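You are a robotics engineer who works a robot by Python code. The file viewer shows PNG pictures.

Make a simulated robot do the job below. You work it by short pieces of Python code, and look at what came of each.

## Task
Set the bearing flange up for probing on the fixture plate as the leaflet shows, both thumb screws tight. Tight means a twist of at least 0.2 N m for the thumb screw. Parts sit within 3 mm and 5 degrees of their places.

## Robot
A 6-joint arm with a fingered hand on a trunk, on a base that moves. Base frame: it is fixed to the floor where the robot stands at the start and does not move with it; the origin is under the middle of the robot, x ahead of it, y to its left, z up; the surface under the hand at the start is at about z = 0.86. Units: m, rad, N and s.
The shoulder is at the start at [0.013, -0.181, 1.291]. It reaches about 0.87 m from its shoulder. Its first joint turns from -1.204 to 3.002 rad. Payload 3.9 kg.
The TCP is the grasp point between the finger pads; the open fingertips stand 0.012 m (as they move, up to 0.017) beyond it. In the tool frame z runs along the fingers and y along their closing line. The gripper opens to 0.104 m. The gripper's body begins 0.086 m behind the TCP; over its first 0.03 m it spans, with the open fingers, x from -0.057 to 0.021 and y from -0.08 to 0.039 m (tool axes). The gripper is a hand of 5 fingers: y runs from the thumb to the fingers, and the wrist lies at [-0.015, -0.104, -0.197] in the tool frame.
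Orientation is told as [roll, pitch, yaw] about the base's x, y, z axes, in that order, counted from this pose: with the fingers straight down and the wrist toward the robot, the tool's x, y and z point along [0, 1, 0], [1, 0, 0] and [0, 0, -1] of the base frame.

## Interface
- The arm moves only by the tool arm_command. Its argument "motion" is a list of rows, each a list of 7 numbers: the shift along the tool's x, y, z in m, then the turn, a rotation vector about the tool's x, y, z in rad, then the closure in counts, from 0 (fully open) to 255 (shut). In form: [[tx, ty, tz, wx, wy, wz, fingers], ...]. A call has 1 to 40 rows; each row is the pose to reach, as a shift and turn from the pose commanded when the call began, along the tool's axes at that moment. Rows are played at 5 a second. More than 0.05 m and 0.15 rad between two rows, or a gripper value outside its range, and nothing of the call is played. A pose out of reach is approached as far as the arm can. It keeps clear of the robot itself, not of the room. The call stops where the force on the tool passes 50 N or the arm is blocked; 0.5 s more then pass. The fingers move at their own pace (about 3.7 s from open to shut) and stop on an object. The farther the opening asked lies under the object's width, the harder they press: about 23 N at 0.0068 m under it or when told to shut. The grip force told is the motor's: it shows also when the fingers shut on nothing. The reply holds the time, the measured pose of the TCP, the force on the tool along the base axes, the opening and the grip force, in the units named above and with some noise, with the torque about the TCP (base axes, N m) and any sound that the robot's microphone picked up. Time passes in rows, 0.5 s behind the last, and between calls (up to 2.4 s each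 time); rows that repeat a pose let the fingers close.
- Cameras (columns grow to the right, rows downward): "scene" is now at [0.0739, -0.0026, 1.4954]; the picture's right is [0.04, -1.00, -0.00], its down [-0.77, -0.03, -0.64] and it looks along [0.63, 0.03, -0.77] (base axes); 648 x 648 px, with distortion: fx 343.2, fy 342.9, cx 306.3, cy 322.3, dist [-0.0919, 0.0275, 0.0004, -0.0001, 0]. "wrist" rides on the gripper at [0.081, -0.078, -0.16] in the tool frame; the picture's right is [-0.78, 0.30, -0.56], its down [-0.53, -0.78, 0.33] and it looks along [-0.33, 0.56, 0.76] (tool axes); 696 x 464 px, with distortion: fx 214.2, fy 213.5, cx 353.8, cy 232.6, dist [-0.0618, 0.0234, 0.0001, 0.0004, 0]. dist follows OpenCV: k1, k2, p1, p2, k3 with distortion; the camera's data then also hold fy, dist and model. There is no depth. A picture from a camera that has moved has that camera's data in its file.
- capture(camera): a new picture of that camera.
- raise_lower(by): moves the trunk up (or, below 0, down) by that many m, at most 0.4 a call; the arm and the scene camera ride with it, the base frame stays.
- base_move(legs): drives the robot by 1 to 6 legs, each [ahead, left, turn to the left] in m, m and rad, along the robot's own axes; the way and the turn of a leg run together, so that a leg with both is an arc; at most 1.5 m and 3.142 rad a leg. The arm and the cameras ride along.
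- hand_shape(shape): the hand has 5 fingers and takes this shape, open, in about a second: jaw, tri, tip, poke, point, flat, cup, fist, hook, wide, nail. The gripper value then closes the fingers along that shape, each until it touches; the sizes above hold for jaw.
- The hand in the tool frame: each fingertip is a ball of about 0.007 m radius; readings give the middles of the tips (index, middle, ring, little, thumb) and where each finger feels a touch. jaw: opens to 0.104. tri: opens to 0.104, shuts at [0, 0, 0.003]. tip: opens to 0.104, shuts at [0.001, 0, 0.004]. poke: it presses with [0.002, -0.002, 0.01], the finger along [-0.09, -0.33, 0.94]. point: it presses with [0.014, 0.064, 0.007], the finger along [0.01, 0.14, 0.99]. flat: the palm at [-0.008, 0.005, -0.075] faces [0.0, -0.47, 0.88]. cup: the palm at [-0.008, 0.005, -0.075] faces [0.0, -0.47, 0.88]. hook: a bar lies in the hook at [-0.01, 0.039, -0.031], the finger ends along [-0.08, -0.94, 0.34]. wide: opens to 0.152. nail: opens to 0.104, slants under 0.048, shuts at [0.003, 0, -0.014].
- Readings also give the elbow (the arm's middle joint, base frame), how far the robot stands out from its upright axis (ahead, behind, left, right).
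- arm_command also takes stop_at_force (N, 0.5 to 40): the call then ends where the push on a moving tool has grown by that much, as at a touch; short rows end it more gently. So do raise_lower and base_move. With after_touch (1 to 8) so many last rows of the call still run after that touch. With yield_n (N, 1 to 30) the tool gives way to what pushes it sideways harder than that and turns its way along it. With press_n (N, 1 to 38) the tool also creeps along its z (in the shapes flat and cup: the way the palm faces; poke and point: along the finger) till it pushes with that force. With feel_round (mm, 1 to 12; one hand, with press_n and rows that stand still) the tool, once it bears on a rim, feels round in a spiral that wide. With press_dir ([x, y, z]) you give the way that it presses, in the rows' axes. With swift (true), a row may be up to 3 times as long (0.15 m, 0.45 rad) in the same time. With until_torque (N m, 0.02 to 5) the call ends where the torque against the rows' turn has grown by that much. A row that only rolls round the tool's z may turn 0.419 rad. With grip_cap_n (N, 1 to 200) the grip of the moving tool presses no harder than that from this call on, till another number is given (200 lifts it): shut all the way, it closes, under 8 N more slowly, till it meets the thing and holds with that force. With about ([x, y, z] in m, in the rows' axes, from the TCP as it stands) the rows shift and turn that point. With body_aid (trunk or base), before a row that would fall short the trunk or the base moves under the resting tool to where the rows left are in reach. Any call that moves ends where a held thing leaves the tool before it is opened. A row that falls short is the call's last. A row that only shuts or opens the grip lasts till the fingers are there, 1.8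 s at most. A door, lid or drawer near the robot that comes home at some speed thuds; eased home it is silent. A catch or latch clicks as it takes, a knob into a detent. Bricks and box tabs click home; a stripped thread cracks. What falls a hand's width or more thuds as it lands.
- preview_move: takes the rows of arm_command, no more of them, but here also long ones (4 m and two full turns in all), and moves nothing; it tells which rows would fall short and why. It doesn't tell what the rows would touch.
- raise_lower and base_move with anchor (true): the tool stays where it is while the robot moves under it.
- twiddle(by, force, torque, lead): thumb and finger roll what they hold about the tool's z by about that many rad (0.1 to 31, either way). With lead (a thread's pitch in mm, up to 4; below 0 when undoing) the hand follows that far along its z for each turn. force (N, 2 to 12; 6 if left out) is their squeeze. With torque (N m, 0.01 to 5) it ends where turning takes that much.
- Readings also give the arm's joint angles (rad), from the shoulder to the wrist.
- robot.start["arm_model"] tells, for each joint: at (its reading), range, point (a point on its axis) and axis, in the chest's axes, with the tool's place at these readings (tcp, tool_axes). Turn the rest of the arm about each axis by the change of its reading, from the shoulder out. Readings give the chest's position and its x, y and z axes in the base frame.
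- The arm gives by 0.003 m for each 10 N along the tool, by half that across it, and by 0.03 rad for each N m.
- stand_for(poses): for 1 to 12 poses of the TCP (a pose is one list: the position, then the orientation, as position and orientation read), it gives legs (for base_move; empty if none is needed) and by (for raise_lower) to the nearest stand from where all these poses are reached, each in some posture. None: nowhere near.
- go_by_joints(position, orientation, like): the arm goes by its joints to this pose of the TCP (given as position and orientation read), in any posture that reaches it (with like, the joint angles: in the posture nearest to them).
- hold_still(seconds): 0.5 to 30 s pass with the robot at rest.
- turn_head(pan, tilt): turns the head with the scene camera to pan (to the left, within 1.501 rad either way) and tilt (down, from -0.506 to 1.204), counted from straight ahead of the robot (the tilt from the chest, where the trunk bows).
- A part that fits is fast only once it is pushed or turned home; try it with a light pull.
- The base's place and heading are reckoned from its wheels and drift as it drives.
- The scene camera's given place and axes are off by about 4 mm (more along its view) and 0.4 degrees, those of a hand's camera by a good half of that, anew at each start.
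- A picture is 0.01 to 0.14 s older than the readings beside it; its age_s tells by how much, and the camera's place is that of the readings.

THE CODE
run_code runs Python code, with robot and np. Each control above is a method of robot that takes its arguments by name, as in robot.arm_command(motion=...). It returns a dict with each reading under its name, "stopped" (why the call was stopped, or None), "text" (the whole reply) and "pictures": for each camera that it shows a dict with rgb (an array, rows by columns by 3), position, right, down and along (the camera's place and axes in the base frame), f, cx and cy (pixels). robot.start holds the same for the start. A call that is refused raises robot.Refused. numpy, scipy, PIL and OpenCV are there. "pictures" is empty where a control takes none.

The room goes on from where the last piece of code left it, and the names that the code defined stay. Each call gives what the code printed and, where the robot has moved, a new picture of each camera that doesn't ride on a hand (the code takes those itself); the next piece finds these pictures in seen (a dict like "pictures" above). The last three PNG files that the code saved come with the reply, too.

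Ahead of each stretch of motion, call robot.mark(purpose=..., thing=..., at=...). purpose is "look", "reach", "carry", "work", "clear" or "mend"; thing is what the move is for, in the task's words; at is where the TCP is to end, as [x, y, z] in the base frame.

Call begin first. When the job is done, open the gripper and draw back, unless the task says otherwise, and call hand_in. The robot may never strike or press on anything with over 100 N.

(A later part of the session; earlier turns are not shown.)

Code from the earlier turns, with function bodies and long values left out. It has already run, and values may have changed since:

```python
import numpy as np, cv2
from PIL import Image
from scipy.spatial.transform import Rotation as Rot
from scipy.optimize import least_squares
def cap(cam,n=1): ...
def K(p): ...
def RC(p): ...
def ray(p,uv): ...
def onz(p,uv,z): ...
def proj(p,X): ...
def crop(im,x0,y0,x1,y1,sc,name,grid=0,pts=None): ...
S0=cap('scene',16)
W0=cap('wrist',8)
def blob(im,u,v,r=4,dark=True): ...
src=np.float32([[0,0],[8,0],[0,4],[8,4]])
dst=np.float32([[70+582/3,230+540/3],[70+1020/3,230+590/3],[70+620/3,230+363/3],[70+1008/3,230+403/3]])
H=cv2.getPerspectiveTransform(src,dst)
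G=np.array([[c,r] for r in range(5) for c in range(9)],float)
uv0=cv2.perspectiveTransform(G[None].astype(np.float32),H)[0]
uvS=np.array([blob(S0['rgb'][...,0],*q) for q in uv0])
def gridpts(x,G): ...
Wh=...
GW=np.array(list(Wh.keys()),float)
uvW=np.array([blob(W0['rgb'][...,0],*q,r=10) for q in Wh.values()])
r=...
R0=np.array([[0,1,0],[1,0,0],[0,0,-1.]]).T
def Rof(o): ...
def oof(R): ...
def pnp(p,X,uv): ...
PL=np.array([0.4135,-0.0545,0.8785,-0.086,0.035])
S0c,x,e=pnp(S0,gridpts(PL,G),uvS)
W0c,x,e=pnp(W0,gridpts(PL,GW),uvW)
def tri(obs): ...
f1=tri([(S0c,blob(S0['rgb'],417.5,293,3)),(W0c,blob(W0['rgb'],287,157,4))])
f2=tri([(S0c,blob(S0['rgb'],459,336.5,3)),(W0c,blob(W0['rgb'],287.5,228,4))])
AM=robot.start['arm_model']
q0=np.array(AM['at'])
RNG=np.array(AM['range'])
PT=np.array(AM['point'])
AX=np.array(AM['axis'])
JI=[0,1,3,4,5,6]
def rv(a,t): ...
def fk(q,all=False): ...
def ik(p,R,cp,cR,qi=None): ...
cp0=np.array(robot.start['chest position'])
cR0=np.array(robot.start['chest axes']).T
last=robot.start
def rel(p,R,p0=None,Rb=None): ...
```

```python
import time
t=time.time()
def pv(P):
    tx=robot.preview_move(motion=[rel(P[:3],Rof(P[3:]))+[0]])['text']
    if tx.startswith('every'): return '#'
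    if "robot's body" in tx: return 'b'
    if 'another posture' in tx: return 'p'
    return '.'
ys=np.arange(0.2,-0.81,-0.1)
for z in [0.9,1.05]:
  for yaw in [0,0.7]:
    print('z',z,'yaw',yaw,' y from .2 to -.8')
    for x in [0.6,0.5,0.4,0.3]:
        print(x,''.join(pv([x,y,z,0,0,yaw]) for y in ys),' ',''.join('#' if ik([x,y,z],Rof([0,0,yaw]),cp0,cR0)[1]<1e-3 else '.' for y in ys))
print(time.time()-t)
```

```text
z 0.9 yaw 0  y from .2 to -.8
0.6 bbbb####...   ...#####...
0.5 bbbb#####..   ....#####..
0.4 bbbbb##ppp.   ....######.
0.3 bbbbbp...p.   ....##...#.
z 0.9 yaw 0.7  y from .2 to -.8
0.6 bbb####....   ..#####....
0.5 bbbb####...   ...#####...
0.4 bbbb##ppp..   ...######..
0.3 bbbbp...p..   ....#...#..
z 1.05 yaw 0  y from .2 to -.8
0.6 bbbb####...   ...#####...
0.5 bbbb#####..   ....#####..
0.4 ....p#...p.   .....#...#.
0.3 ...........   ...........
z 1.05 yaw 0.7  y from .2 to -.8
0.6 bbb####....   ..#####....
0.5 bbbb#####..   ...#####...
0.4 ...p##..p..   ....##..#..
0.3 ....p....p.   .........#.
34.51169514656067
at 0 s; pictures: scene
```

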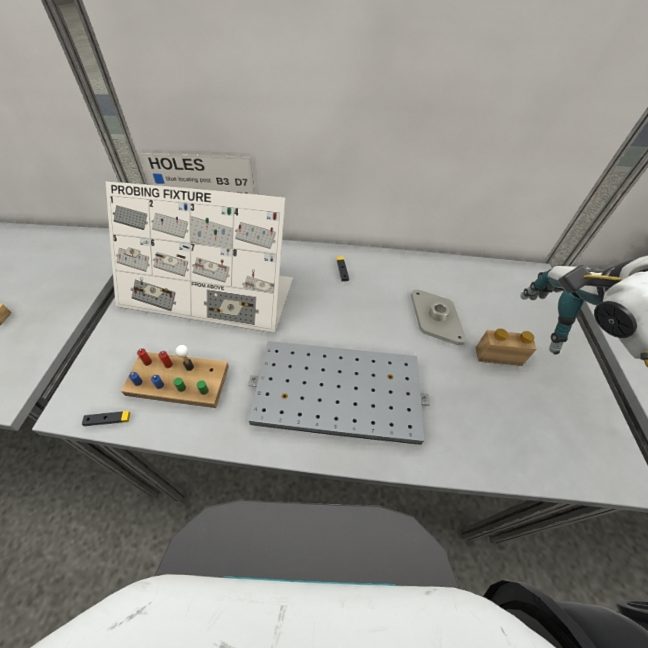

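```python
def jac(q):
    p,R=fk(q);J=[]
    for j in JI:
        qq=q.copy();qq[j]+=1e-5;a,b=fk(qq)
        J.append(np.r_[(a-p),0.3*Rot.from_matrix(b@R.T).as_rotvec()]/1e-5)
    return np.array(J).T
def sv(q):
    J=jac(q); return np.linalg.svd(J)[1][-1]*np.sign(np.linalg.det(J))
print(sv(q0))
for yaw in [-0.4,0,0.5,1.0]:
  for x in [0.6,0.5,0.42]:
    for y in [0,-0.1,-0.2,-0.35,-0.5,-0.6,-0.7]:
        q,e=ik([x,y,0.92],Rof([0,0,yaw]),cp0,cR0)
        if e<1e-3: print(yaw,x,y,q[JI].round(2),round(sv(q),3),pv([x,y,0.92,0,0,yaw]))
```

```text
-0.028180504519555925
-0.4 0.6 -0.1 [ 0.56 -0.38  1.27 -0.65 -1.27  0.52] -0.124 b
-0.4 0.6 -0.2 [ 0.55 -0.16  1.38 -0.41 -1.33  0.42] -0.135 #
-0.4 0.6 -0.35 [ 0.56  0.19  1.35 -0.04 -1.3   0.35] -0.129 #
-0.4 0.6 -0.5 [ 0.69  0.47  1.04  0.26 -1.12  0.18] -0.085 #
-0.4 0.5 -0.2 [ 0.27 -0.24  1.8  -0.46 -1.44  0.3 ] -0.127 b
-0.4 0.5 -0.35 [ 0.25  0.29  1.81  0.04 -1.45  0.43] -0.118 #
-0.4 0.5 -0.5 [ 0.24  0.7   1.57  0.45 -1.21  0.42] -0.099 #
-0.4 0.5 -0.6 [ 0.38  0.82  1.24  0.65 -1.07  0.18] -0.078 #
-0.4 0.42 -0.2 [ 0.06 -0.33  2.08 -0.51 -1.47  0.19] -0.103 b
-0.4 0.42 -0.35 [-0.02  0.43  2.1   0.11 -1.48  0.57] -0.082 #
-0.4 0.42 -0.5 [-0.24  1.1   1.87  0.58 -0.98  0.84] -0.043 #
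-0.4 0.42 -0.6 [-0.2   1.2   1.58  0.86 -0.79  0.58] -0.041 p
-0.4 0.42 -0.7 [ 0.22  1.07  1.09  1.04 -0.89 -0.02] -0.049 p
0 0.6 -0.1 [ 0.54 -0.31  1.39 -0.32 -1.28  0.06] -0.135 b
0 0.6 -0.2 [ 0.54 -0.07  1.46 -0.07 -1.34  0.01] -0.143 #
0 0.6 -0.35 [ 0.57  0.3   1.37  0.31 -1.29 -0.06] -0.122 #
0 0.6 -0.5 [ 0.75  0.54  0.94  0.6  -1.13 -0.34] -0.066 #
0 0.5 -0.2 [ 0.26 -0.1   1.89 -0.1  -1.49 -0.03] -0.12 #
0 0.5 -0.35 [ 0.22  0.45  1.83  0.41 -1.37  0.12] -0.109 #
0 0.5 -0.5 [ 0.25  0.81  1.52  0.83 -1.13 -0.04] -0.088 #
0 0.5 -0.6 [ 0.48  0.86  1.09  0.99 -1.1  -0.4 ] -0.062 #
0 0.42 -0.2 [ 0.05 -0.15  2.16 -0.12 -1.55 -0.08] -0.093 b
0 0.42 -0.35 [-0.1   0.69  2.12  0.5  -1.27  0.35] -0.069 #
0 0.42 -0.5 [-0.35  1.3   1.81  0.99 -0.67  0.38] -0.026 p
0 0.42 -0.6 [-0.11  1.24  1.46  1.35 -0.77 -0.16] -0.043 p
0 0.42 -0.7 [ 0.56  1.02  0.73  1.26 -1.1  -0.79] -0.027 p
0.5 0.6 -0.1 [ 0.59 -0.19  1.4   0.11 -1.4  -0.43] -0.136 #
0.5 0.6 -0.2 [ 0.6   0.06  1.42  0.35 -1.43 -0.46] -0.131 #
0.5 0.6 -0.35 [ 0.67  0.39  1.23  0.7  -1.37 -0.61] -0.095 #
0.5 0.5 -0.1 [ 0.32 -0.28  1.84  0.03 -1.57 -0.49] -0.12 b
0.5 0.5 -0.2 [ 0.3   0.09  1.88  0.38 -1.58 -0.38] -0.115 #
0.5 0.5 -0.35 [ 0.28  0.59  1.74  0.87 -1.37 -0.38] -0.105 #
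0.5 0.5 -0.5 [ 0.43  0.82  1.29  1.18 -1.29 -0.73] -0.073 #
0.5 0.42 -0.1 [ 0.11 -0.39  2.11 -0.06 -1.65 -0.59] -0.093 b
0.5 0.42 -0.2 [ 0.07  0.13  2.17  0.4  -1.62 -0.32] -0.083 #
0.5 0.42 -0.35 [-0.09  0.91  2.03  1.01 -1.11 -0.15] -0.064 #
0.5 0.42 -0.5 [-0.09  1.21  1.62  1.54 -0.92 -0.58] -0.048 p
0.5 0.42 -0.6 [ 0.28  1.08  1.12  1.54 -1.22 -0.98] -0.048 p
1.0 0.6 0 [ 0.74 -0.29  1.16  0.26 -1.46 -0.82] -0.104 b
1.0 0.6 -0.1 [ 0.72 -0.08  1.24  0.45 -1.55 -0.87] -0.108 #
1.0 0.6 -0.2 [ 0.74  0.13  1.21  0.66 -1.58 -0.94] -0.097 #
1.0 0.6 -0.35 [ 0.92  0.39  0.81  0.85 -1.54 -1.23] -0.048 #
1.0 0.5 -0.1 [ 0.42 -0.13  1.75  0.41 -1.75 -0.81] -0.124 #
1.0 0.5 -0.2 [ 0.41  0.2   1.75  0.74 -1.71 -0.77] -0.123 #
1.0 0.5 -0.35 [ 0.45  0.59  1.51  1.12 -1.59 -0.92] -0.097 #
1.0 0.5 -0.5 [ 0.79  0.72  0.82  1.14 -1.63 -1.4 ] -0.04 #
1.0 0.42 -0.1 [ 0.2  -0.18  2.06  0.37 -1.86 -0.82] -0.09 b
1.0 0.42 -0.2 [ 0.16  0.31  2.07  0.84 -1.71 -0.64] -0.09 #
1.0 0.42 -0.35 [ 0.1   0.87  1.85  1.36 -1.36 -0.77] -0.076 #
1.0 0.42 -0.5 [ 0.28  1.    1.33  1.56 -1.47 -1.2 ] -0.062 p
at 0 s; pictures: scene
```

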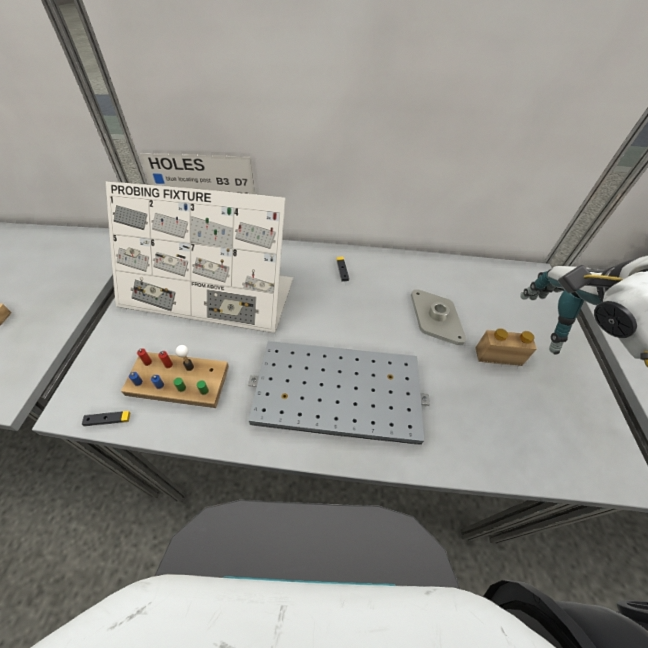

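```python
def hole(n,PLx=None):
    return gridpts(PL if PLx is None else PLx,np.array([[int(n[1])-1,'ABCDE'.index(n[0])]],float))[0]
def Rz(a): return Rot.from_euler('z',a).as_matrix()
cpr=cp0-np.r_[robot.start['robot x, y, heading'][:2],0]
def chest(b):
    return np.r_[b[:2],0]+Rz(b[2])@(cpr+[0,0,b[3]]), Rz(b[2])@cR0
qn=np.array([0.4,0.3,0,1.6,0.4,-1.4,-0.2])
def marg(p,yaw,b):
    q,e=ik(p,Rof([0,0,yaw]),*chest(b),qn)
    if e>1e-3: return -1-e*10,q
    lim=-0.12-0.25*(q[0]-0.25)   # rough body limit on joint 2
    return min((q[1]-max(lim,-0.2))/0.15,(-sv(q)-0.035)/0.04,(1.5-q[4])/0.3,(2.3-q[3])/0.2,(q[5]+1.95)/0.15),q
print('feet',onz(S0c,[(185,498),(165,490),(467,535),(465,525),(495,540)],0.0))
print('edge',onz(S0c,[(35,430),(300,472),(600,506)],0.861))
pts=[[0.404,0.36,0.9],[0.45,0.355,0.91],[0.45,0.355,0.98],hole('D9')+[0,0,0.03],hole('D9')+[0,0,.09],hole('B6')+[0,0,0.02],hole('B6')+[0,0,0.09],hole('B3')+[0,0,0.09]]
res=[]
for dz in [0,-0.06,-0.12]:
 for h in [-0.3,-0.09,0.1]:
  for bx in [-0.14,-0.09,-0.04,0.01]:
   for by in [0.36,0.42,0.48,0.54,0.6]:
    b=np.array([bx,by,h,dz]); ms=[]
    for i,p in enumerate(pts):
        ms.append(max(marg(p,y,b)[0] for y in ([0.7] if i<3 else [-0.3,0.0])))
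        if ms[-1]<-0.3: break
    res.append((min(ms),b,np.round(ms,2)))
res.sort(key=lambda r:-r[0])
for r in res[:15]: print(r)
```

```text
feet [[ 0.3568  0.4972  0.    ]
 [ 0.382   0.588   0.    ]
 [ 0.2601 -0.6208  0.    ]
 [ 0.2952 -0.6208  0.    ]
 [ 0.2432 -0.7271  0.    ]]
edge [[ 0.2943  0.5443  0.861 ]
 [ 0.2465  0.0151  0.861 ]
 [ 0.1969 -0.5128  0.861 ]]
(np.float64(-0.06866106480667064), array([-0.14,  0.42,  0.1 ,  0.  ]), array([-0.07,  0.49,  0.48, -0.05,  0.33,  1.15,  0.48,  1.13]))
(np.float64(-0.16140180128426532), array([-0.14,  0.42,  0.1 , -0.06]), array([-0.05,  0.49,  0.44,  0.33,  0.42,  0.58, -0.16,  0.72]))
(np.float64(-0.3018076002704273), array([-0.04,  0.54,  0.1 , -0.12]), array([-0.02,  0.76, -0.3 ]))
(np.float64(-0.3047943673798202), array([-0.14,  0.48, -0.09, -0.06]), array([-0.3]))
(np.float64(-0.3163131154241161), array([ 0.01,  0.48,  0.1 , -0.06]), array([-0.32]))
(np.float64(-0.3294781509119822), array([0.01, 0.54, 0.1 , 0.  ]), array([ 0.12,  0.77,  0.16, -0.33]))
(np.float64(-0.3728293057214568), array([-0.14,  0.48, -0.09, -0.12]), array([-0.37]))
(np.float64(-0.38086431249627706), array([-0.09,  0.54, -0.09, -0.12]), array([ 0.11,  0.58, -0.38]))
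(np.float64(-0.380866462185776), array([-0.04,  0.48,  0.1 , -0.12]), array([-0.38]))
(np.float64(-0.48050814044655166), array([ 0.01,  0.54,  0.1 , -0.06]), array([-0.48]))
(np.float64(-0.6179977028064034), array([-0.09,  0.42,  0.1 , -0.12]), array([-0.62]))
(np.float64(-0.6372266338659083), array([-0.14,  0.54, -0.3 ,  0.  ]), array([-0.64]))
(np.float64(-0.6610025667293387), array([-0.09,  0.42,  0.1 ,  0.  ]), array([-0.66]))
(np.float64(-0.6843647154881348), array([-0.09,  0.42,  0.1 , -0.06]), array([-0.68]))
(np.float64(-0.6901887305823021), array([-0.09,  0.48,  0.1 ,  0.  ]), array([ 0.77,  1.21,  1.36, -0.69]))
at 0 s; pictures: none, as the robot has not moved
```

```python
res=[]
for dz in [0,-0.06]:
 for h in [0,0.15]:
  for bx in [-0.14,-0.11,-0.08,-0.05]:
   for by in [0.39,0.42,0.45,0.48,0.51]:
    b=np.array([bx,by,h,dz]); ms=[];yw=[]
    for i,p in enumerate(pts):
        m=max((marg(p,y,b)[0],y) for y in ([0.7,0.9] if i<3 else [-0.6,-0.3,0.0,0.3]))
        ms.append(m[0]);yw.append(m[1])
        if ms[-1]<0: break
    res.append((min(ms),b,np.round(ms,2),yw))
res.sort(key=lambda r:-r[0])
for r in res[:15]: print(r)
```

```text
(np.float64(0.18326119505880553), array([-0.14,  0.39,  0.15,  0.  ]), array([0.18, 0.75, 0.71, 0.81, 0.81, 1.16, 0.34, 1.23]), [0.9, 0.9, 0.9, -0.6, -0.6, -0.6, -0.6, -0.6])
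(np.float64(0.14549263948426694), array([-0.14,  0.42,  0.15,  0.  ]), array([0.74, 1.23, 1.26, 0.44, 0.58, 1.03, 0.15, 1.03]), [0.9, 0.9, 0.9, -0.6, -0.6, -0.6, -0.6, -0.6])
(np.float64(0.028259890538526525), array([-0.08,  0.48,  0.  ,  0.  ]), array([0.31, 0.74, 0.84, 0.03, 0.41, 1.21, 0.51, 1.01]), [0.9, 0.9, 0.9, -0.6, -0.6, -0.6, -0.6, -0.6])
(np.float64(0.02394937781313944), array([-0.08,  0.48,  0.  , -0.06]), array([0.39, 0.83, 0.21, 0.41, 0.5 , 0.62, 0.02, 0.57]), [0.9, 0.9, 0.7, -0.6, -0.6, -0.6, 0.3, -0.6])
(np.float64(-0.020495684161785793), array([-0.08,  0.51,  0.15, -0.06]), array([ 1.14,  1.67,  0.61, -0.02]), [0.9, 0.7, 0.7, -0.6])
(np.float64(-0.03147732815557049), array([-0.08,  0.48,  0.15, -0.06]), array([ 1.17,  1.54,  0.32,  0.21, -0.03]), [0.9, 0.7, 0.7, -0.6, -0.6])
(np.float64(-0.04231669454900812), array([-0.05,  0.51,  0.15, -0.06]), array([ 0.57,  1.38,  0.56, -0.04]), [0.9, 0.9, 0.9, -0.6])
(np.float64(-0.042316694664776625), array([-0.05,  0.51,  0.15,  0.  ]), array([ 1.11,  1.79,  1.32,  0.07, -0.04]), [0.9, 0.9, 0.9, -0.6, -0.6])
(np.float64(-0.07388559380059538), array([-0.11,  0.45,  0.  , -0.06]), array([-0.07]), [0.9])
(np.float64(-0.07625199924083027), array([-0.08,  0.42,  0.15, -0.06]), array([ 0.22,  0.84,  0.19,  0.14, -0.08]), [0.9, 0.9, 0.7, -0.6, 0.3])
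(np.float64(-0.08947392142530264), array([-0.11,  0.45,  0.  ,  0.  ]), array([-0.09]), [0.9])
(np.float64(-0.11446768143595137), array([-0.08,  0.45,  0.15, -0.06]), array([ 0.92,  1.17,  0.18,  0.22, -0.11]), [0.9, 0.9, 0.7, -0.6, 0.0])
(np.float64(-0.12442584316353202), array([-0.05,  0.51,  0.  ,  0.  ]), array([ 0.89,  1.21,  0.89, -0.12]), [0.9, 0.9, 0.7, -0.6])
(np.float64(-0.1473006382349936), array([-0.05,  0.51,  0.  , -0.06]), array([ 0.53,  0.93, -0.15]), [0.9, 0.7, 0.7])
(np.float64(-0.1494946198212956), array([-0.11,  0.39,  0.15, -0.06]), array([-0.15]), [0.9])
at 0 s; pictures: none, as the robot has not moved
```

```python
from scipy.spatial.transform import Slerp
LOG=[]; grip=0
def upd(r,show=True):
    global last
    last=r; LOG.append({k:v for k,v in r.items() if k!='pictures'})
    if show:
        skip=('elbow','trunk travel','stands out','chest axes','head pan','shape')
        print(' | '.join(l for l in r['text'].split('\n') if not l.startswith(skip)))
    return r
def cur(): return np.array(last['position']),Rof(last['orientation'])
def plan(wps,v=0.035,w=0.12,blend=0.03,g0=None,start=None):
    """wps: list of (pos, R or yaw, grip). Rounded corners, eased ends. Gives absolute poses."""
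    p0,Rb=cur() if start is None else start
    P=[p0]+[np.array(a[0],float) for a in wps]
    Rs=[Rb]+[Rof([0,0,a[1]]) if np.isscalar(a[1]) else a[1] for a in wps]
    Gs=[grip if g0 is None else g0]+[a[2] for a in wps]
    RV=[Rot.from_matrix(Rs[0]@Rs[0].T).as_rotvec()]
    T=[0]
    for i in range(1,len(P)):
        ang=Rot.from_matrix(Rs[i]@Rs[i-1].T).magnitude()
        T.append(T[-1]+max(np.linalg.norm(P[i]-P[i-1])/v,ang/w,1e-3))
    T=np.array(T); sl=Slerp(T,Rot.from_matrix(np.array(Rs))); P=np.array(P)
    L=T[-1]; ramp=min(2.0,np.sqrt(2*L)) ; tot=L+ramp if L>=2 else 2*ramp
    n=max(1,int(np.ceil(tot))); out=[]
    tt=np.linspace(0,1,401); vel=np.minimum(1,np.minimum(tt,1-tt)*tot/ramp); ss=np.cumsum(vel); ss=(ss-ss[0])/(ss[-1]-ss[0])*L
    hw=blend/v
    for k in range(1,n+1):
        s=np.interp(k/n,tt,ss); h=min(hw,s,L-s); sm=np.linspace(s-h,s+h,21)
        p=np.array([np.interp(sm,T,P[:,j]).mean() for j in range(3)])
        out.append((p,sl(np.clip(sm,0,L)).mean().as_matrix(),float(np.interp(s,T,Gs))))
    return out
def rows(pl,start=None):
    p0,Rb=cur() if start is None else start
    return [[float(a) for a in rel(p,R,p0,Rb)]+[int(round(g))] for p,R,g in pl]
def go(wps,v=0.035,w=0.12,blend=0.03,check=True,hold=0,**kw):
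    global grip
    rw=rows(plan(wps,v,w,blend)); rw+= [rw[-1]]*hold
    assert len(rw)<=40,len(rw)
    if check:
        tx=robot.preview_move(motion=rw)['text']
        if not tx.startswith('every'): print('NOT MOVED',tx); raise RuntimeError('reach')
    r=robot.arm_command(motion=rw,**kw); grip=rw[-1][6]
    return upd(r)
b=np.array([-0.12,0.45,0.1,0])
for nm,p in dict(b1=[.404,.36,.9],b2=[.4,.312,.9],g1=[.396,.264,.9],g2=[.392,.216,.9],B3=hole('B3')+[0,0,.03],D7=hole('D7')+[0,0,.03],B6=hole('B6')+[0,0,.08],D9=hole('D9')+[0,0,.03]).items():
    print(nm,[round(marg(p,y,b)[0],1) for y in [-0.6,-0.3,0,0.3,0.5,0.7,0.9]])
print(Rz(-0.1)@(np.array([.404,.36,0])-[-.12,.45,0]))
robot.mark(purpose='reach',thing='blue locating post',at=[0.404,0.36,0.9])
upd(robot.hand_shape(shape='tri'))
go([([0.513,-0.15,1.03],0.65,0)])
W1=cap('wrist',8); S1=cap('scene',8); R1=last
Image.fromarray(W1['rgb'].astype(np.uint8)).save('w.png')
```

```text
b1 [np.float64(-1.1), np.float64(-1.8), np.float64(-1.3), np.float64(-0.7), np.float64(-0.2), np.float64(0.3), np.float64(0.8)]
b2 [np.float64(-1.3), np.float64(-1.0), np.float64(-0.4), np.float64(0.3), np.float64(0.9), np.float64(1.4), np.float64(1.8)]
g1 [np.float64(-0.4), np.float64(0.0), np.float64(0.7), np.float64(1.5), np.float64(2.0), np.float64(2.0), np.float64(2.1)]
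g2 [np.float64(0.5), np.float64(1.1), np.float64(1.8), np.float64(1.9), np.float64(1.9), np.float64(1.9), np.float64(1.9)]
B3 [np.float64(1.5), np.float64(1.2), np.float64(1.0), np.float64(0.9), np.float64(0.9), np.float64(0.5), np.float64(0.4)]
D7 [np.float64(1.0), np.float64(0.8), np.float64(0.4), np.float64(-0.7), np.float64(-1.2), np.float64(-1.3), np.float64(-1.5)]
B6 [np.float64(0.4), np.float64(-0.1), np.float64(-0.1), np.float64(0.1), np.float64(-0.1), np.float64(-0.0), np.float64(0.2)]
D9 [np.float64(0.2), np.float64(-0.4), np.float64(-1.2), np.float64(-1.4), np.float64(-1.5), np.float64(-1.7), np.float64(-1.8)]
[ 0.5124 -0.1419  0.    ]
time: 0.9 | position: [0.4484, -0.3907, 1.0662] | orientation: [0.002, 0.0, 0.001] | wrist_force: [0.6, 0.1, -0.4] | moment: [0.0, -0.04, 0.0] | grip_width: 0.1022 | grip_force: 0.2 | fingertips: [[0.0074, 0.0582, 0.0023], [-0.0084, 0.059, 0.0036], [-0.0255, -0.008, -0.05], [-0.0363, -0.0109, -0.056], [0.0007, -0.0598, 0.0021]] | joint angles: [0.131, 1.121, 0.0, 2.166, 0.918, -1.365, 0.541] | robot x, y, heading: [-0.0025, 0.0011, -0.002] | chest position: [-0.0256, -0.0045, 1.2917]
time: 4.2 | position: [0.515, -0.1492, 1.0321] | orientation: [0.002, 0.004, 0.646] | wrist_force: [-0.5, 0.1, -0.7] | moment: [-0.01, 0.02, -0.01] | grip_width: 0.1022 | grip_force: 0.0 | fingertips: [[0.0074, 0.0582, 0.0023], [-0.0084, 0.059, 0.0036], [-0.0248, -0.0077, -0.0545], [-0.0356, -0.0089, -0.0616], [-0.0003, -0.0599, 0.0019]] | joint angles: [0.565, -0.066, 0.0, 1.925, 0.325, -1.925, -0.428] | joints allow a turn about the tool's z of: [0.349, -0.349] | robot x, y, heading: [-0.0025, 0.0011, -0.002] | chest position: [-0.0265, -0.0014, 1.2903]
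at 4 s; pictures: scene, w.png
```

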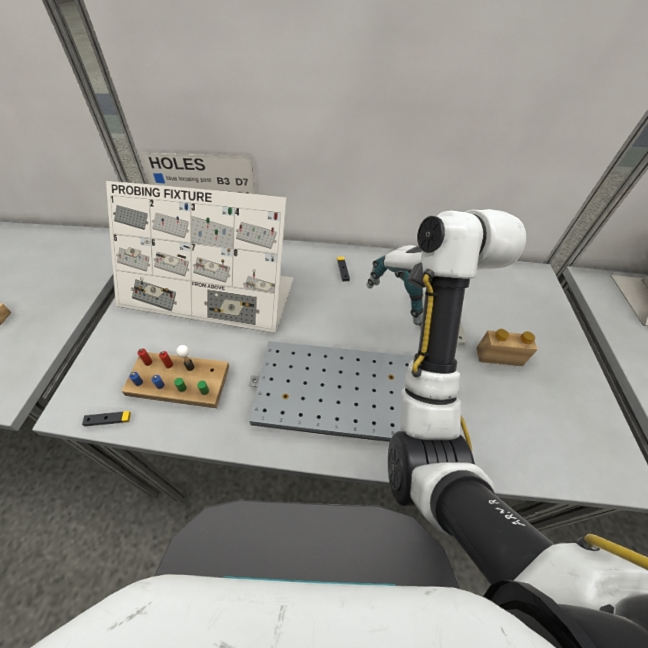

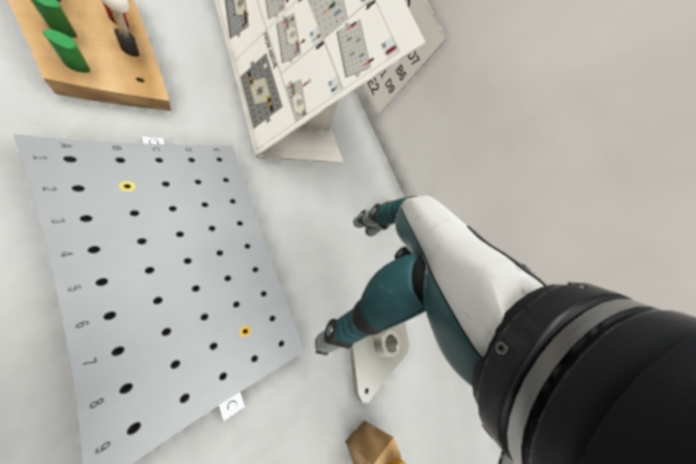

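```python
def view(p,target,fov=0.3,size=800,name=None,up=(0,0,1),pts=None):
    a=np.array(target)-p['position'];a/=np.linalg.norm(a); r=np.cross(a,up);r/=np.linalg.norm(r); d=np.cross(a,r)
    g=np.linspace(-fov,fov,size); X,Y=np.meshgrid(g,g)
    D=a+X[...,None]*r+Y[...,None]*d
    uv=proj(p,p['position']+D.reshape(-1,3)).reshape(size,size,2).astype(np.float32)
    o=np.clip(cv2.remap(p['rgb'].astype(np.float32),uv[...,0],uv[...,1],cv2.INTER_CUBIC),0,255).astype(np.uint8)
    if name: Image.fromarray(o).save(name)
    return o
view(W1,[0.66,0.16,0.98],0.45,1000,'a.png')
def fitplate(p,PLx,r=None,thr=0.35,skip=()):
    X=gridpts(PLx,G); uv=proj(p,X); h,w=p['rgb'].shape[:2]; out=[];Gs=[]
    for g,Xi,u in zip(G,X,uv):
        if 'ABCDE'[int(g[1])]+str(int(g[0])+1) in skip: continue
        c=(Xi-p['position'])@RC(p)
        if c[2]<0.03 or np.hypot(*c[:2])/c[2]>2: continue
        ring=proj(p,Xi+0.004*np.c_[np.cos(np.arange(12)*np.pi/6),np.sin(np.arange(12)*np.pi/6),np.zeros(12)])
        rr=int(np.abs(ring-u).max()*1.3+3)
        if not(rr+5<u[0]<w-rr-5 and rr+5<u[1]<h-rr-5): continue
        try: v=blob(p['rgb'][...,0],*u,r=rr)
        except Exception: continue
        if np.isfinite(v).all() and np.linalg.norm(v-u)<rr+2: out.append(v);Gs.append(g)
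    Gs=np.array(Gs);out=np.array(out)
    while True:
        q,x,e=pnp(p,gridpts(PLx,Gs),out); d=np.linalg.norm(proj(q,gridpts(PLx,Gs))-out,axis=1)
        if d.max()<thr or len(d)<7: break
        k=np.arange(len(d))!=d.argmax(); Gs=Gs[k];out=out[k]
    q['G']=Gs;q['uv']=out; p['G']=Gs;p['uv']=out
    return q,x,e
W1c,x,e=fitplate(W1,PL); print(len(W1c['G']),x,e)
S1c,x,e=fitplate(S1,PL); print(len(S1c['G']),x,e)
W0c,x,e=fitplate(W0,PL); print(len(W0c['G']),x,e)
for W,R in [(W0,robot.start),(W1,R1)]:
    Rt=Rof(R['orientation']); print(Rt.T@(W['position']-R['position']), Rot.from_matrix(Rt.T@RC(W)).as_rotvec())
crop(W1['rgb'],0,0,190,125,7,'b.png',10)
crop(S0['rgb'],186,200,282,256,14,'c.png',10)
```

```text
45 [ 0.0014  0.0026  0.     -0.0007 -0.0015 -0.    ] 0.07004932584708036
41 [-0.0028  0.0015  0.     -0.0066 -0.0001 -0.0016] 0.05070356083395157
15 [ 0.0022  0.0016 -0.0006  0.0017  0.0017 -0.0003] 0.04432716631722934
[ 0.0802 -0.0783 -0.1589] [-0.6737  0.6696  2.5063]
[ 0.0812 -0.0793 -0.1595] [-0.6724  0.671   2.5045]
at 4 s; pictures: a.png, b.png, c.png
```

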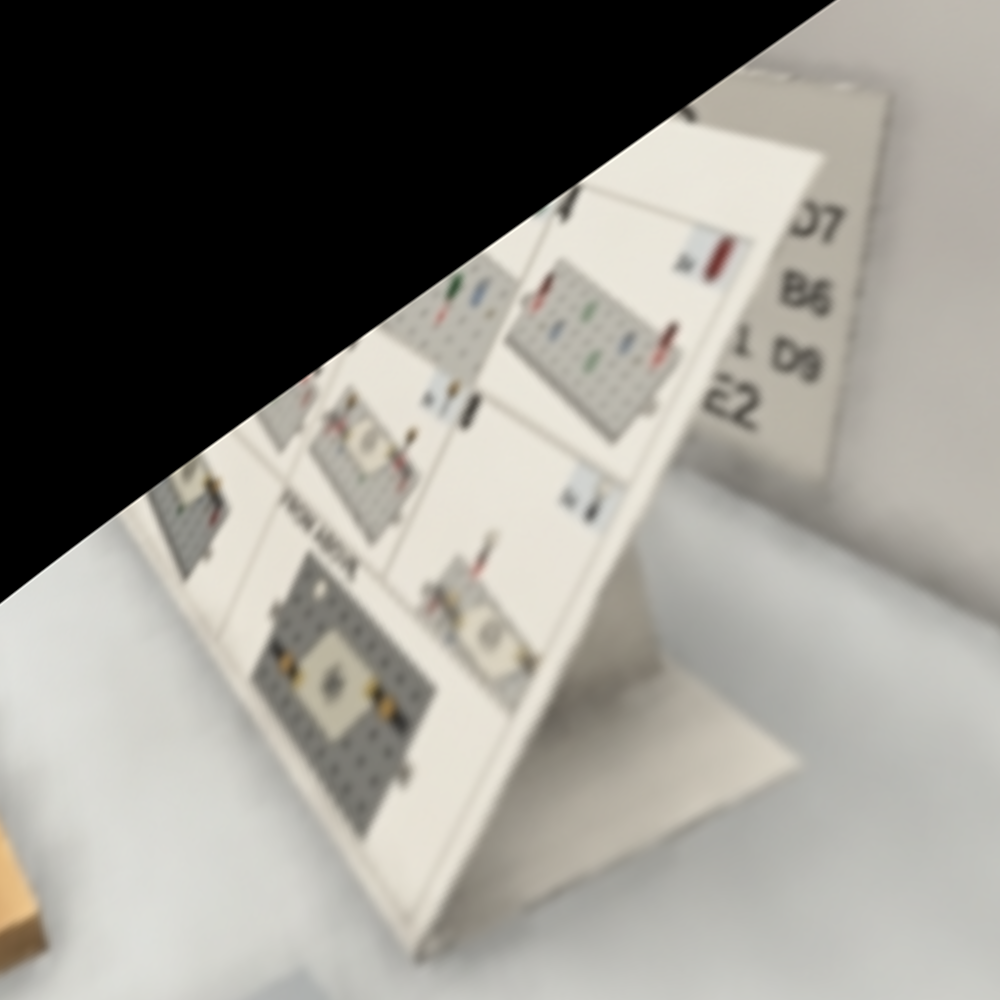

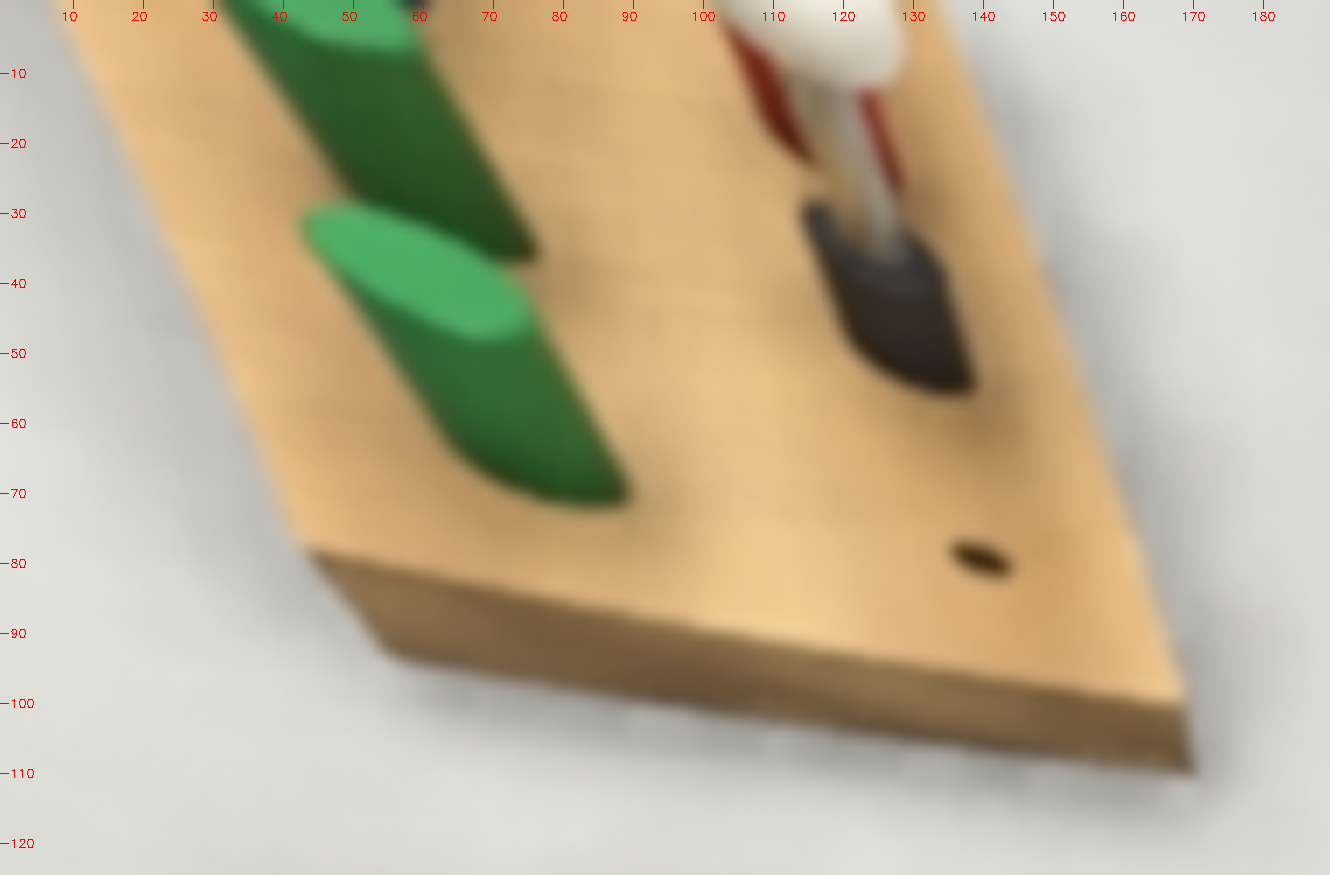

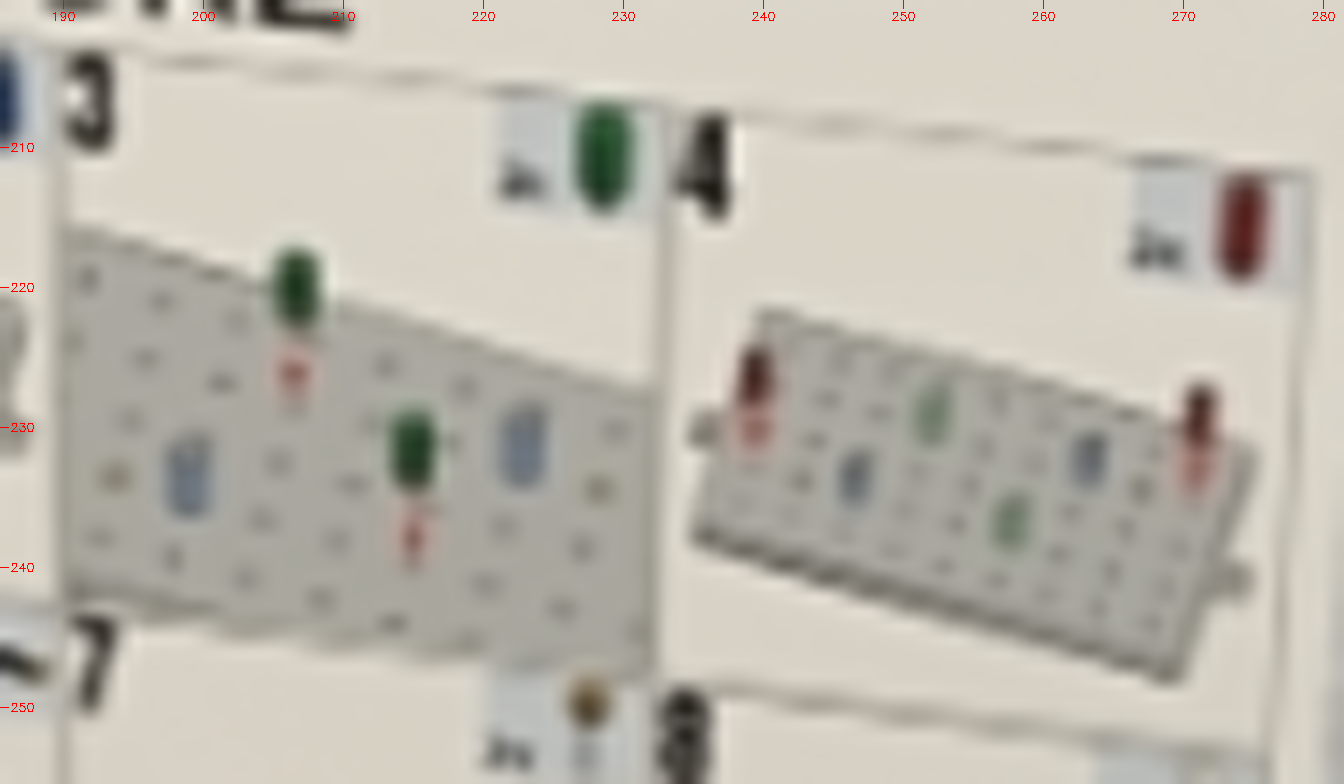

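```python
print('rack hole',tri([(S0c,blob(S0['rgb'],210.7,369.3,3)),(W1c,blob(W1['rgb'],139.7,79.5,8))]))
print('corner',tri([(S0c,(227,361.5)),(W1c,(168.7,100))]),tri([(S0c,(214,403.5)),(W1c,(43.5,78))]))
print('corner bottom',tri([(S0c,(215.5,407.3)),(W1c,(55,93.5))]))
print('green top',tri([(S0c,(200.8,383.7)),(W1c,(59.5,38.3))]))
def circ(c,r,n=48): 
    a=np.arange(n)*2*np.pi/n; return np.array(c)+r*np.c_[np.cos(a),np.sin(a),0*a]
g=tri([(S0c,(200.8,383.7)),(W1c,(59.5,38.3))])[0]
zr=tri([(S0c,blob(S0['rgb'],210.7,369.3,3)),(W1c,blob(W1['rgb'],139.7,79.5,8))])[0]
PP=np.r_[circ(g,0.009),circ([g[0],g[1],zr[2]],0.009),circ(zr,0.003,16)]
crop(W1['rgb'],0,0,190,125,7,'b.png',10,proj(W1c,PP))
crop(S0['rgb'],110,335,240,415,10,'a.png',10,proj(S0c,PP))
crop(W1['rgb'],50,140,200,270,8,'c.png',10,proj(W1c,np.r_[circ(hole('A2'),.0035),circ(hole('A3'),.004),circ(hole('B2'),.003)]))
```

```text
rack hole (array([0.4416, 0.212 , 0.8786]), [array([-0. , -0.1]), array([-0.1,  0.1])])
corner (array([0.4634, 0.1819, 0.8783]), [array([-0.1, -0.2]), array([-0.2,  0.3])]) (array([0.3649, 0.1902, 0.8778]), [array([-0.1, -0.2]), array([-0.2,  0.3])])
corner bottom (array([0.3649, 0.1907, 0.8595]), [array([0.1, 0.1]), array([ 0.2, -0.2])])
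green top (array([0.3915, 0.2156, 0.9067]), [array([-0. , -0.1]), array([-0.1,  0.1])])
at 4 s; pictures: b.png, a.png, c.png
```

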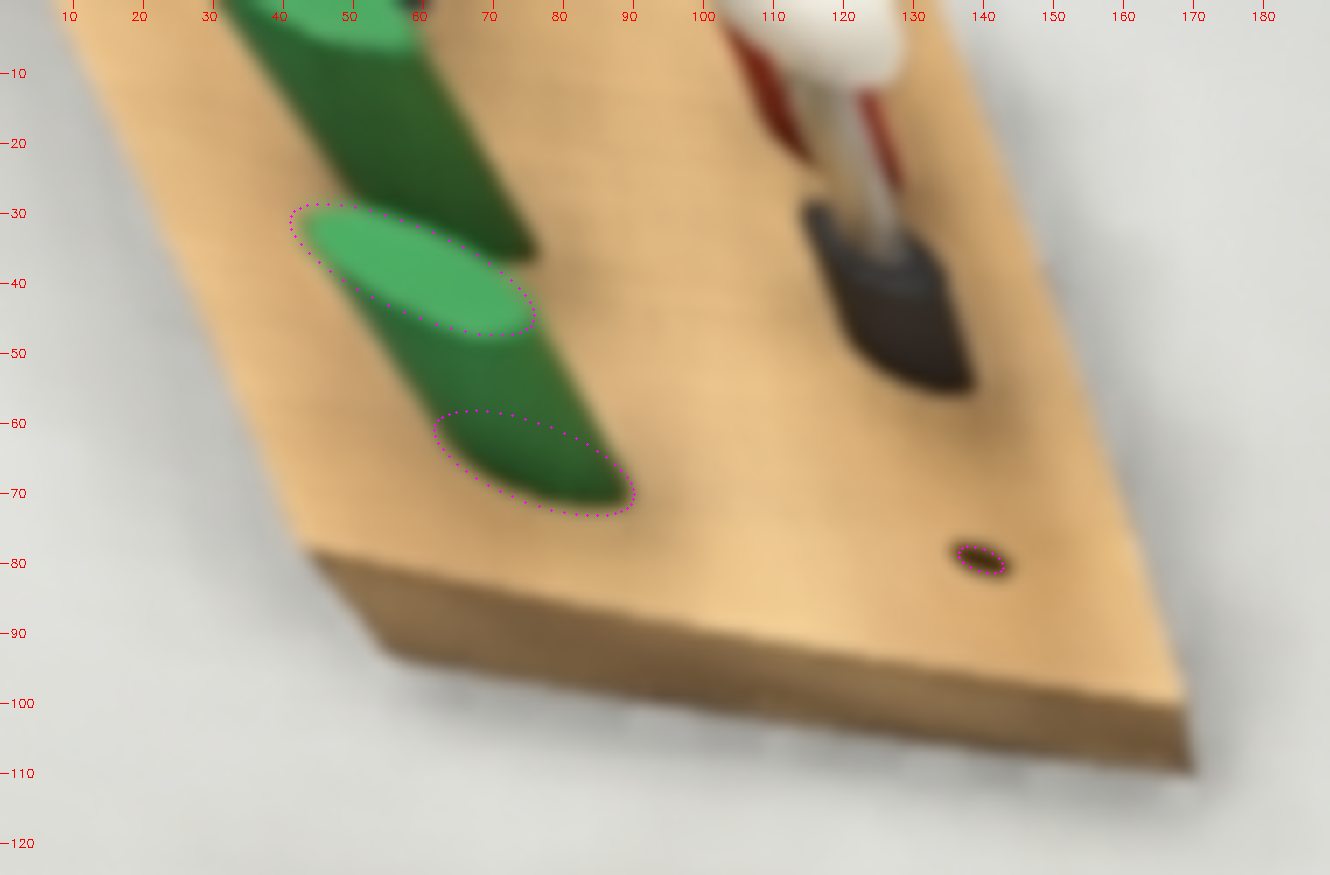

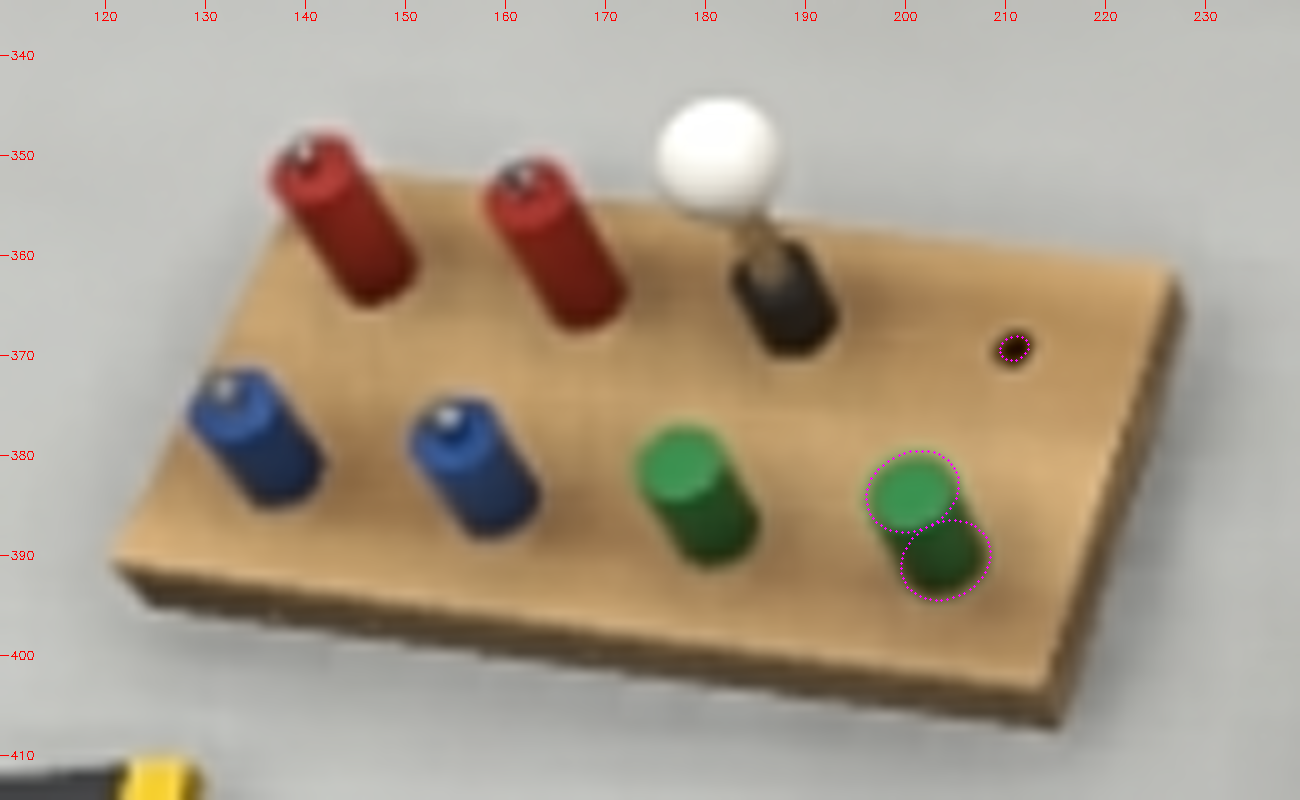

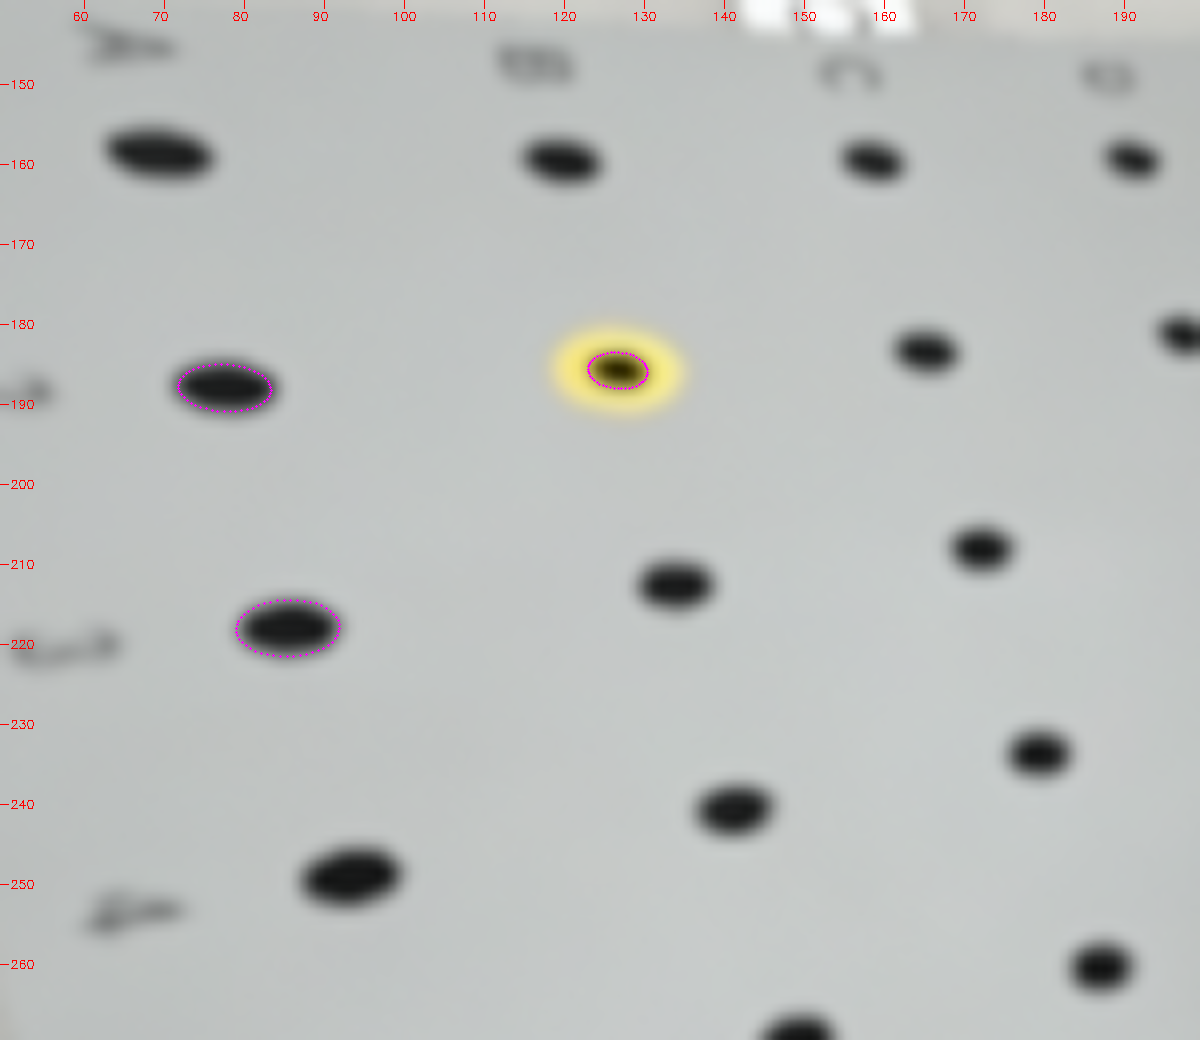

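```python
def leg_to(x,y,h):
    x0,y0,h0=last['robot x, y, heading']; th=h-h0
    d=Rz(-h0-th/2)@np.array([x-x0,y-y0,0])/np.sinc(th/2/np.pi)
    return [float(d[0]),float(d[1]),float(th)]
robot.mark(purpose='reach',thing='blue locating post',at=[0.404,0.36,0.9])
upd(robot.base_move(legs=[leg_to(-0.12,0.45,0.1)]))
robot.mark(purpose='look',thing='fixture plate',at=list(last['position']))
upd(robot.turn_head(pan=-0.6,tilt=0.8))
W2=cap('wrist',8); S2=cap('scene',8); R2=last
crop(W2['rgb'],0,0,696,464,2,'w.png',50)
```

```text
time: 7.5 | position: [0.4096, 0.3574, 1.0313] | orientation: [0.004, 0.002, 0.748] | wrist_force: [0.4, -0.3, 0.3] | moment: [0.04, 0.0, 0.04] | grip_width: 0.1022 | grip_force: 0.1 | fingertips: [[0.0074, 0.0582, 0.0023], [-0.0084, 0.059, 0.0036], [-0.0248, -0.0077, -0.0545], [-0.0356, -0.0089, -0.0616], [-0.0003, -0.0599, 0.0019]] | joint angles: [0.565, -0.063, 0.0, 1.925, 0.326, -1.923, -0.428] | robot x, y, heading: [-0.1172, 0.4548, 0.096] | chest position: [-0.1428, 0.448, 1.2904]
time: 9.0 | position: [0.4099, 0.3572, 1.0307] | orientation: [0.002, 0.002, 0.748] | wrist_force: [-0.3, 0.3, 0.4] | moment: [-0.02, 0.02, 0.0] | grip_width: 0.1022 | grip_force: 0.0 | fingertips: [[0.0074, 0.0582, 0.0023], [-0.0084, 0.059, 0.0036], [-0.0248, -0.0077, -0.0545], [-0.0356, -0.0089, -0.0616], [-0.0003, -0.0599, 0.0019]] | joint angles: [0.564, -0.063, 0.0, 1.925, 0.326, -1.922, -0.428] | robot x, y, heading: [-0.1172, 0.4548, 0.096] | chest position: [-0.1422, 0.4495, 1.2899]
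at 9 s; pictures: scene, w.png
```

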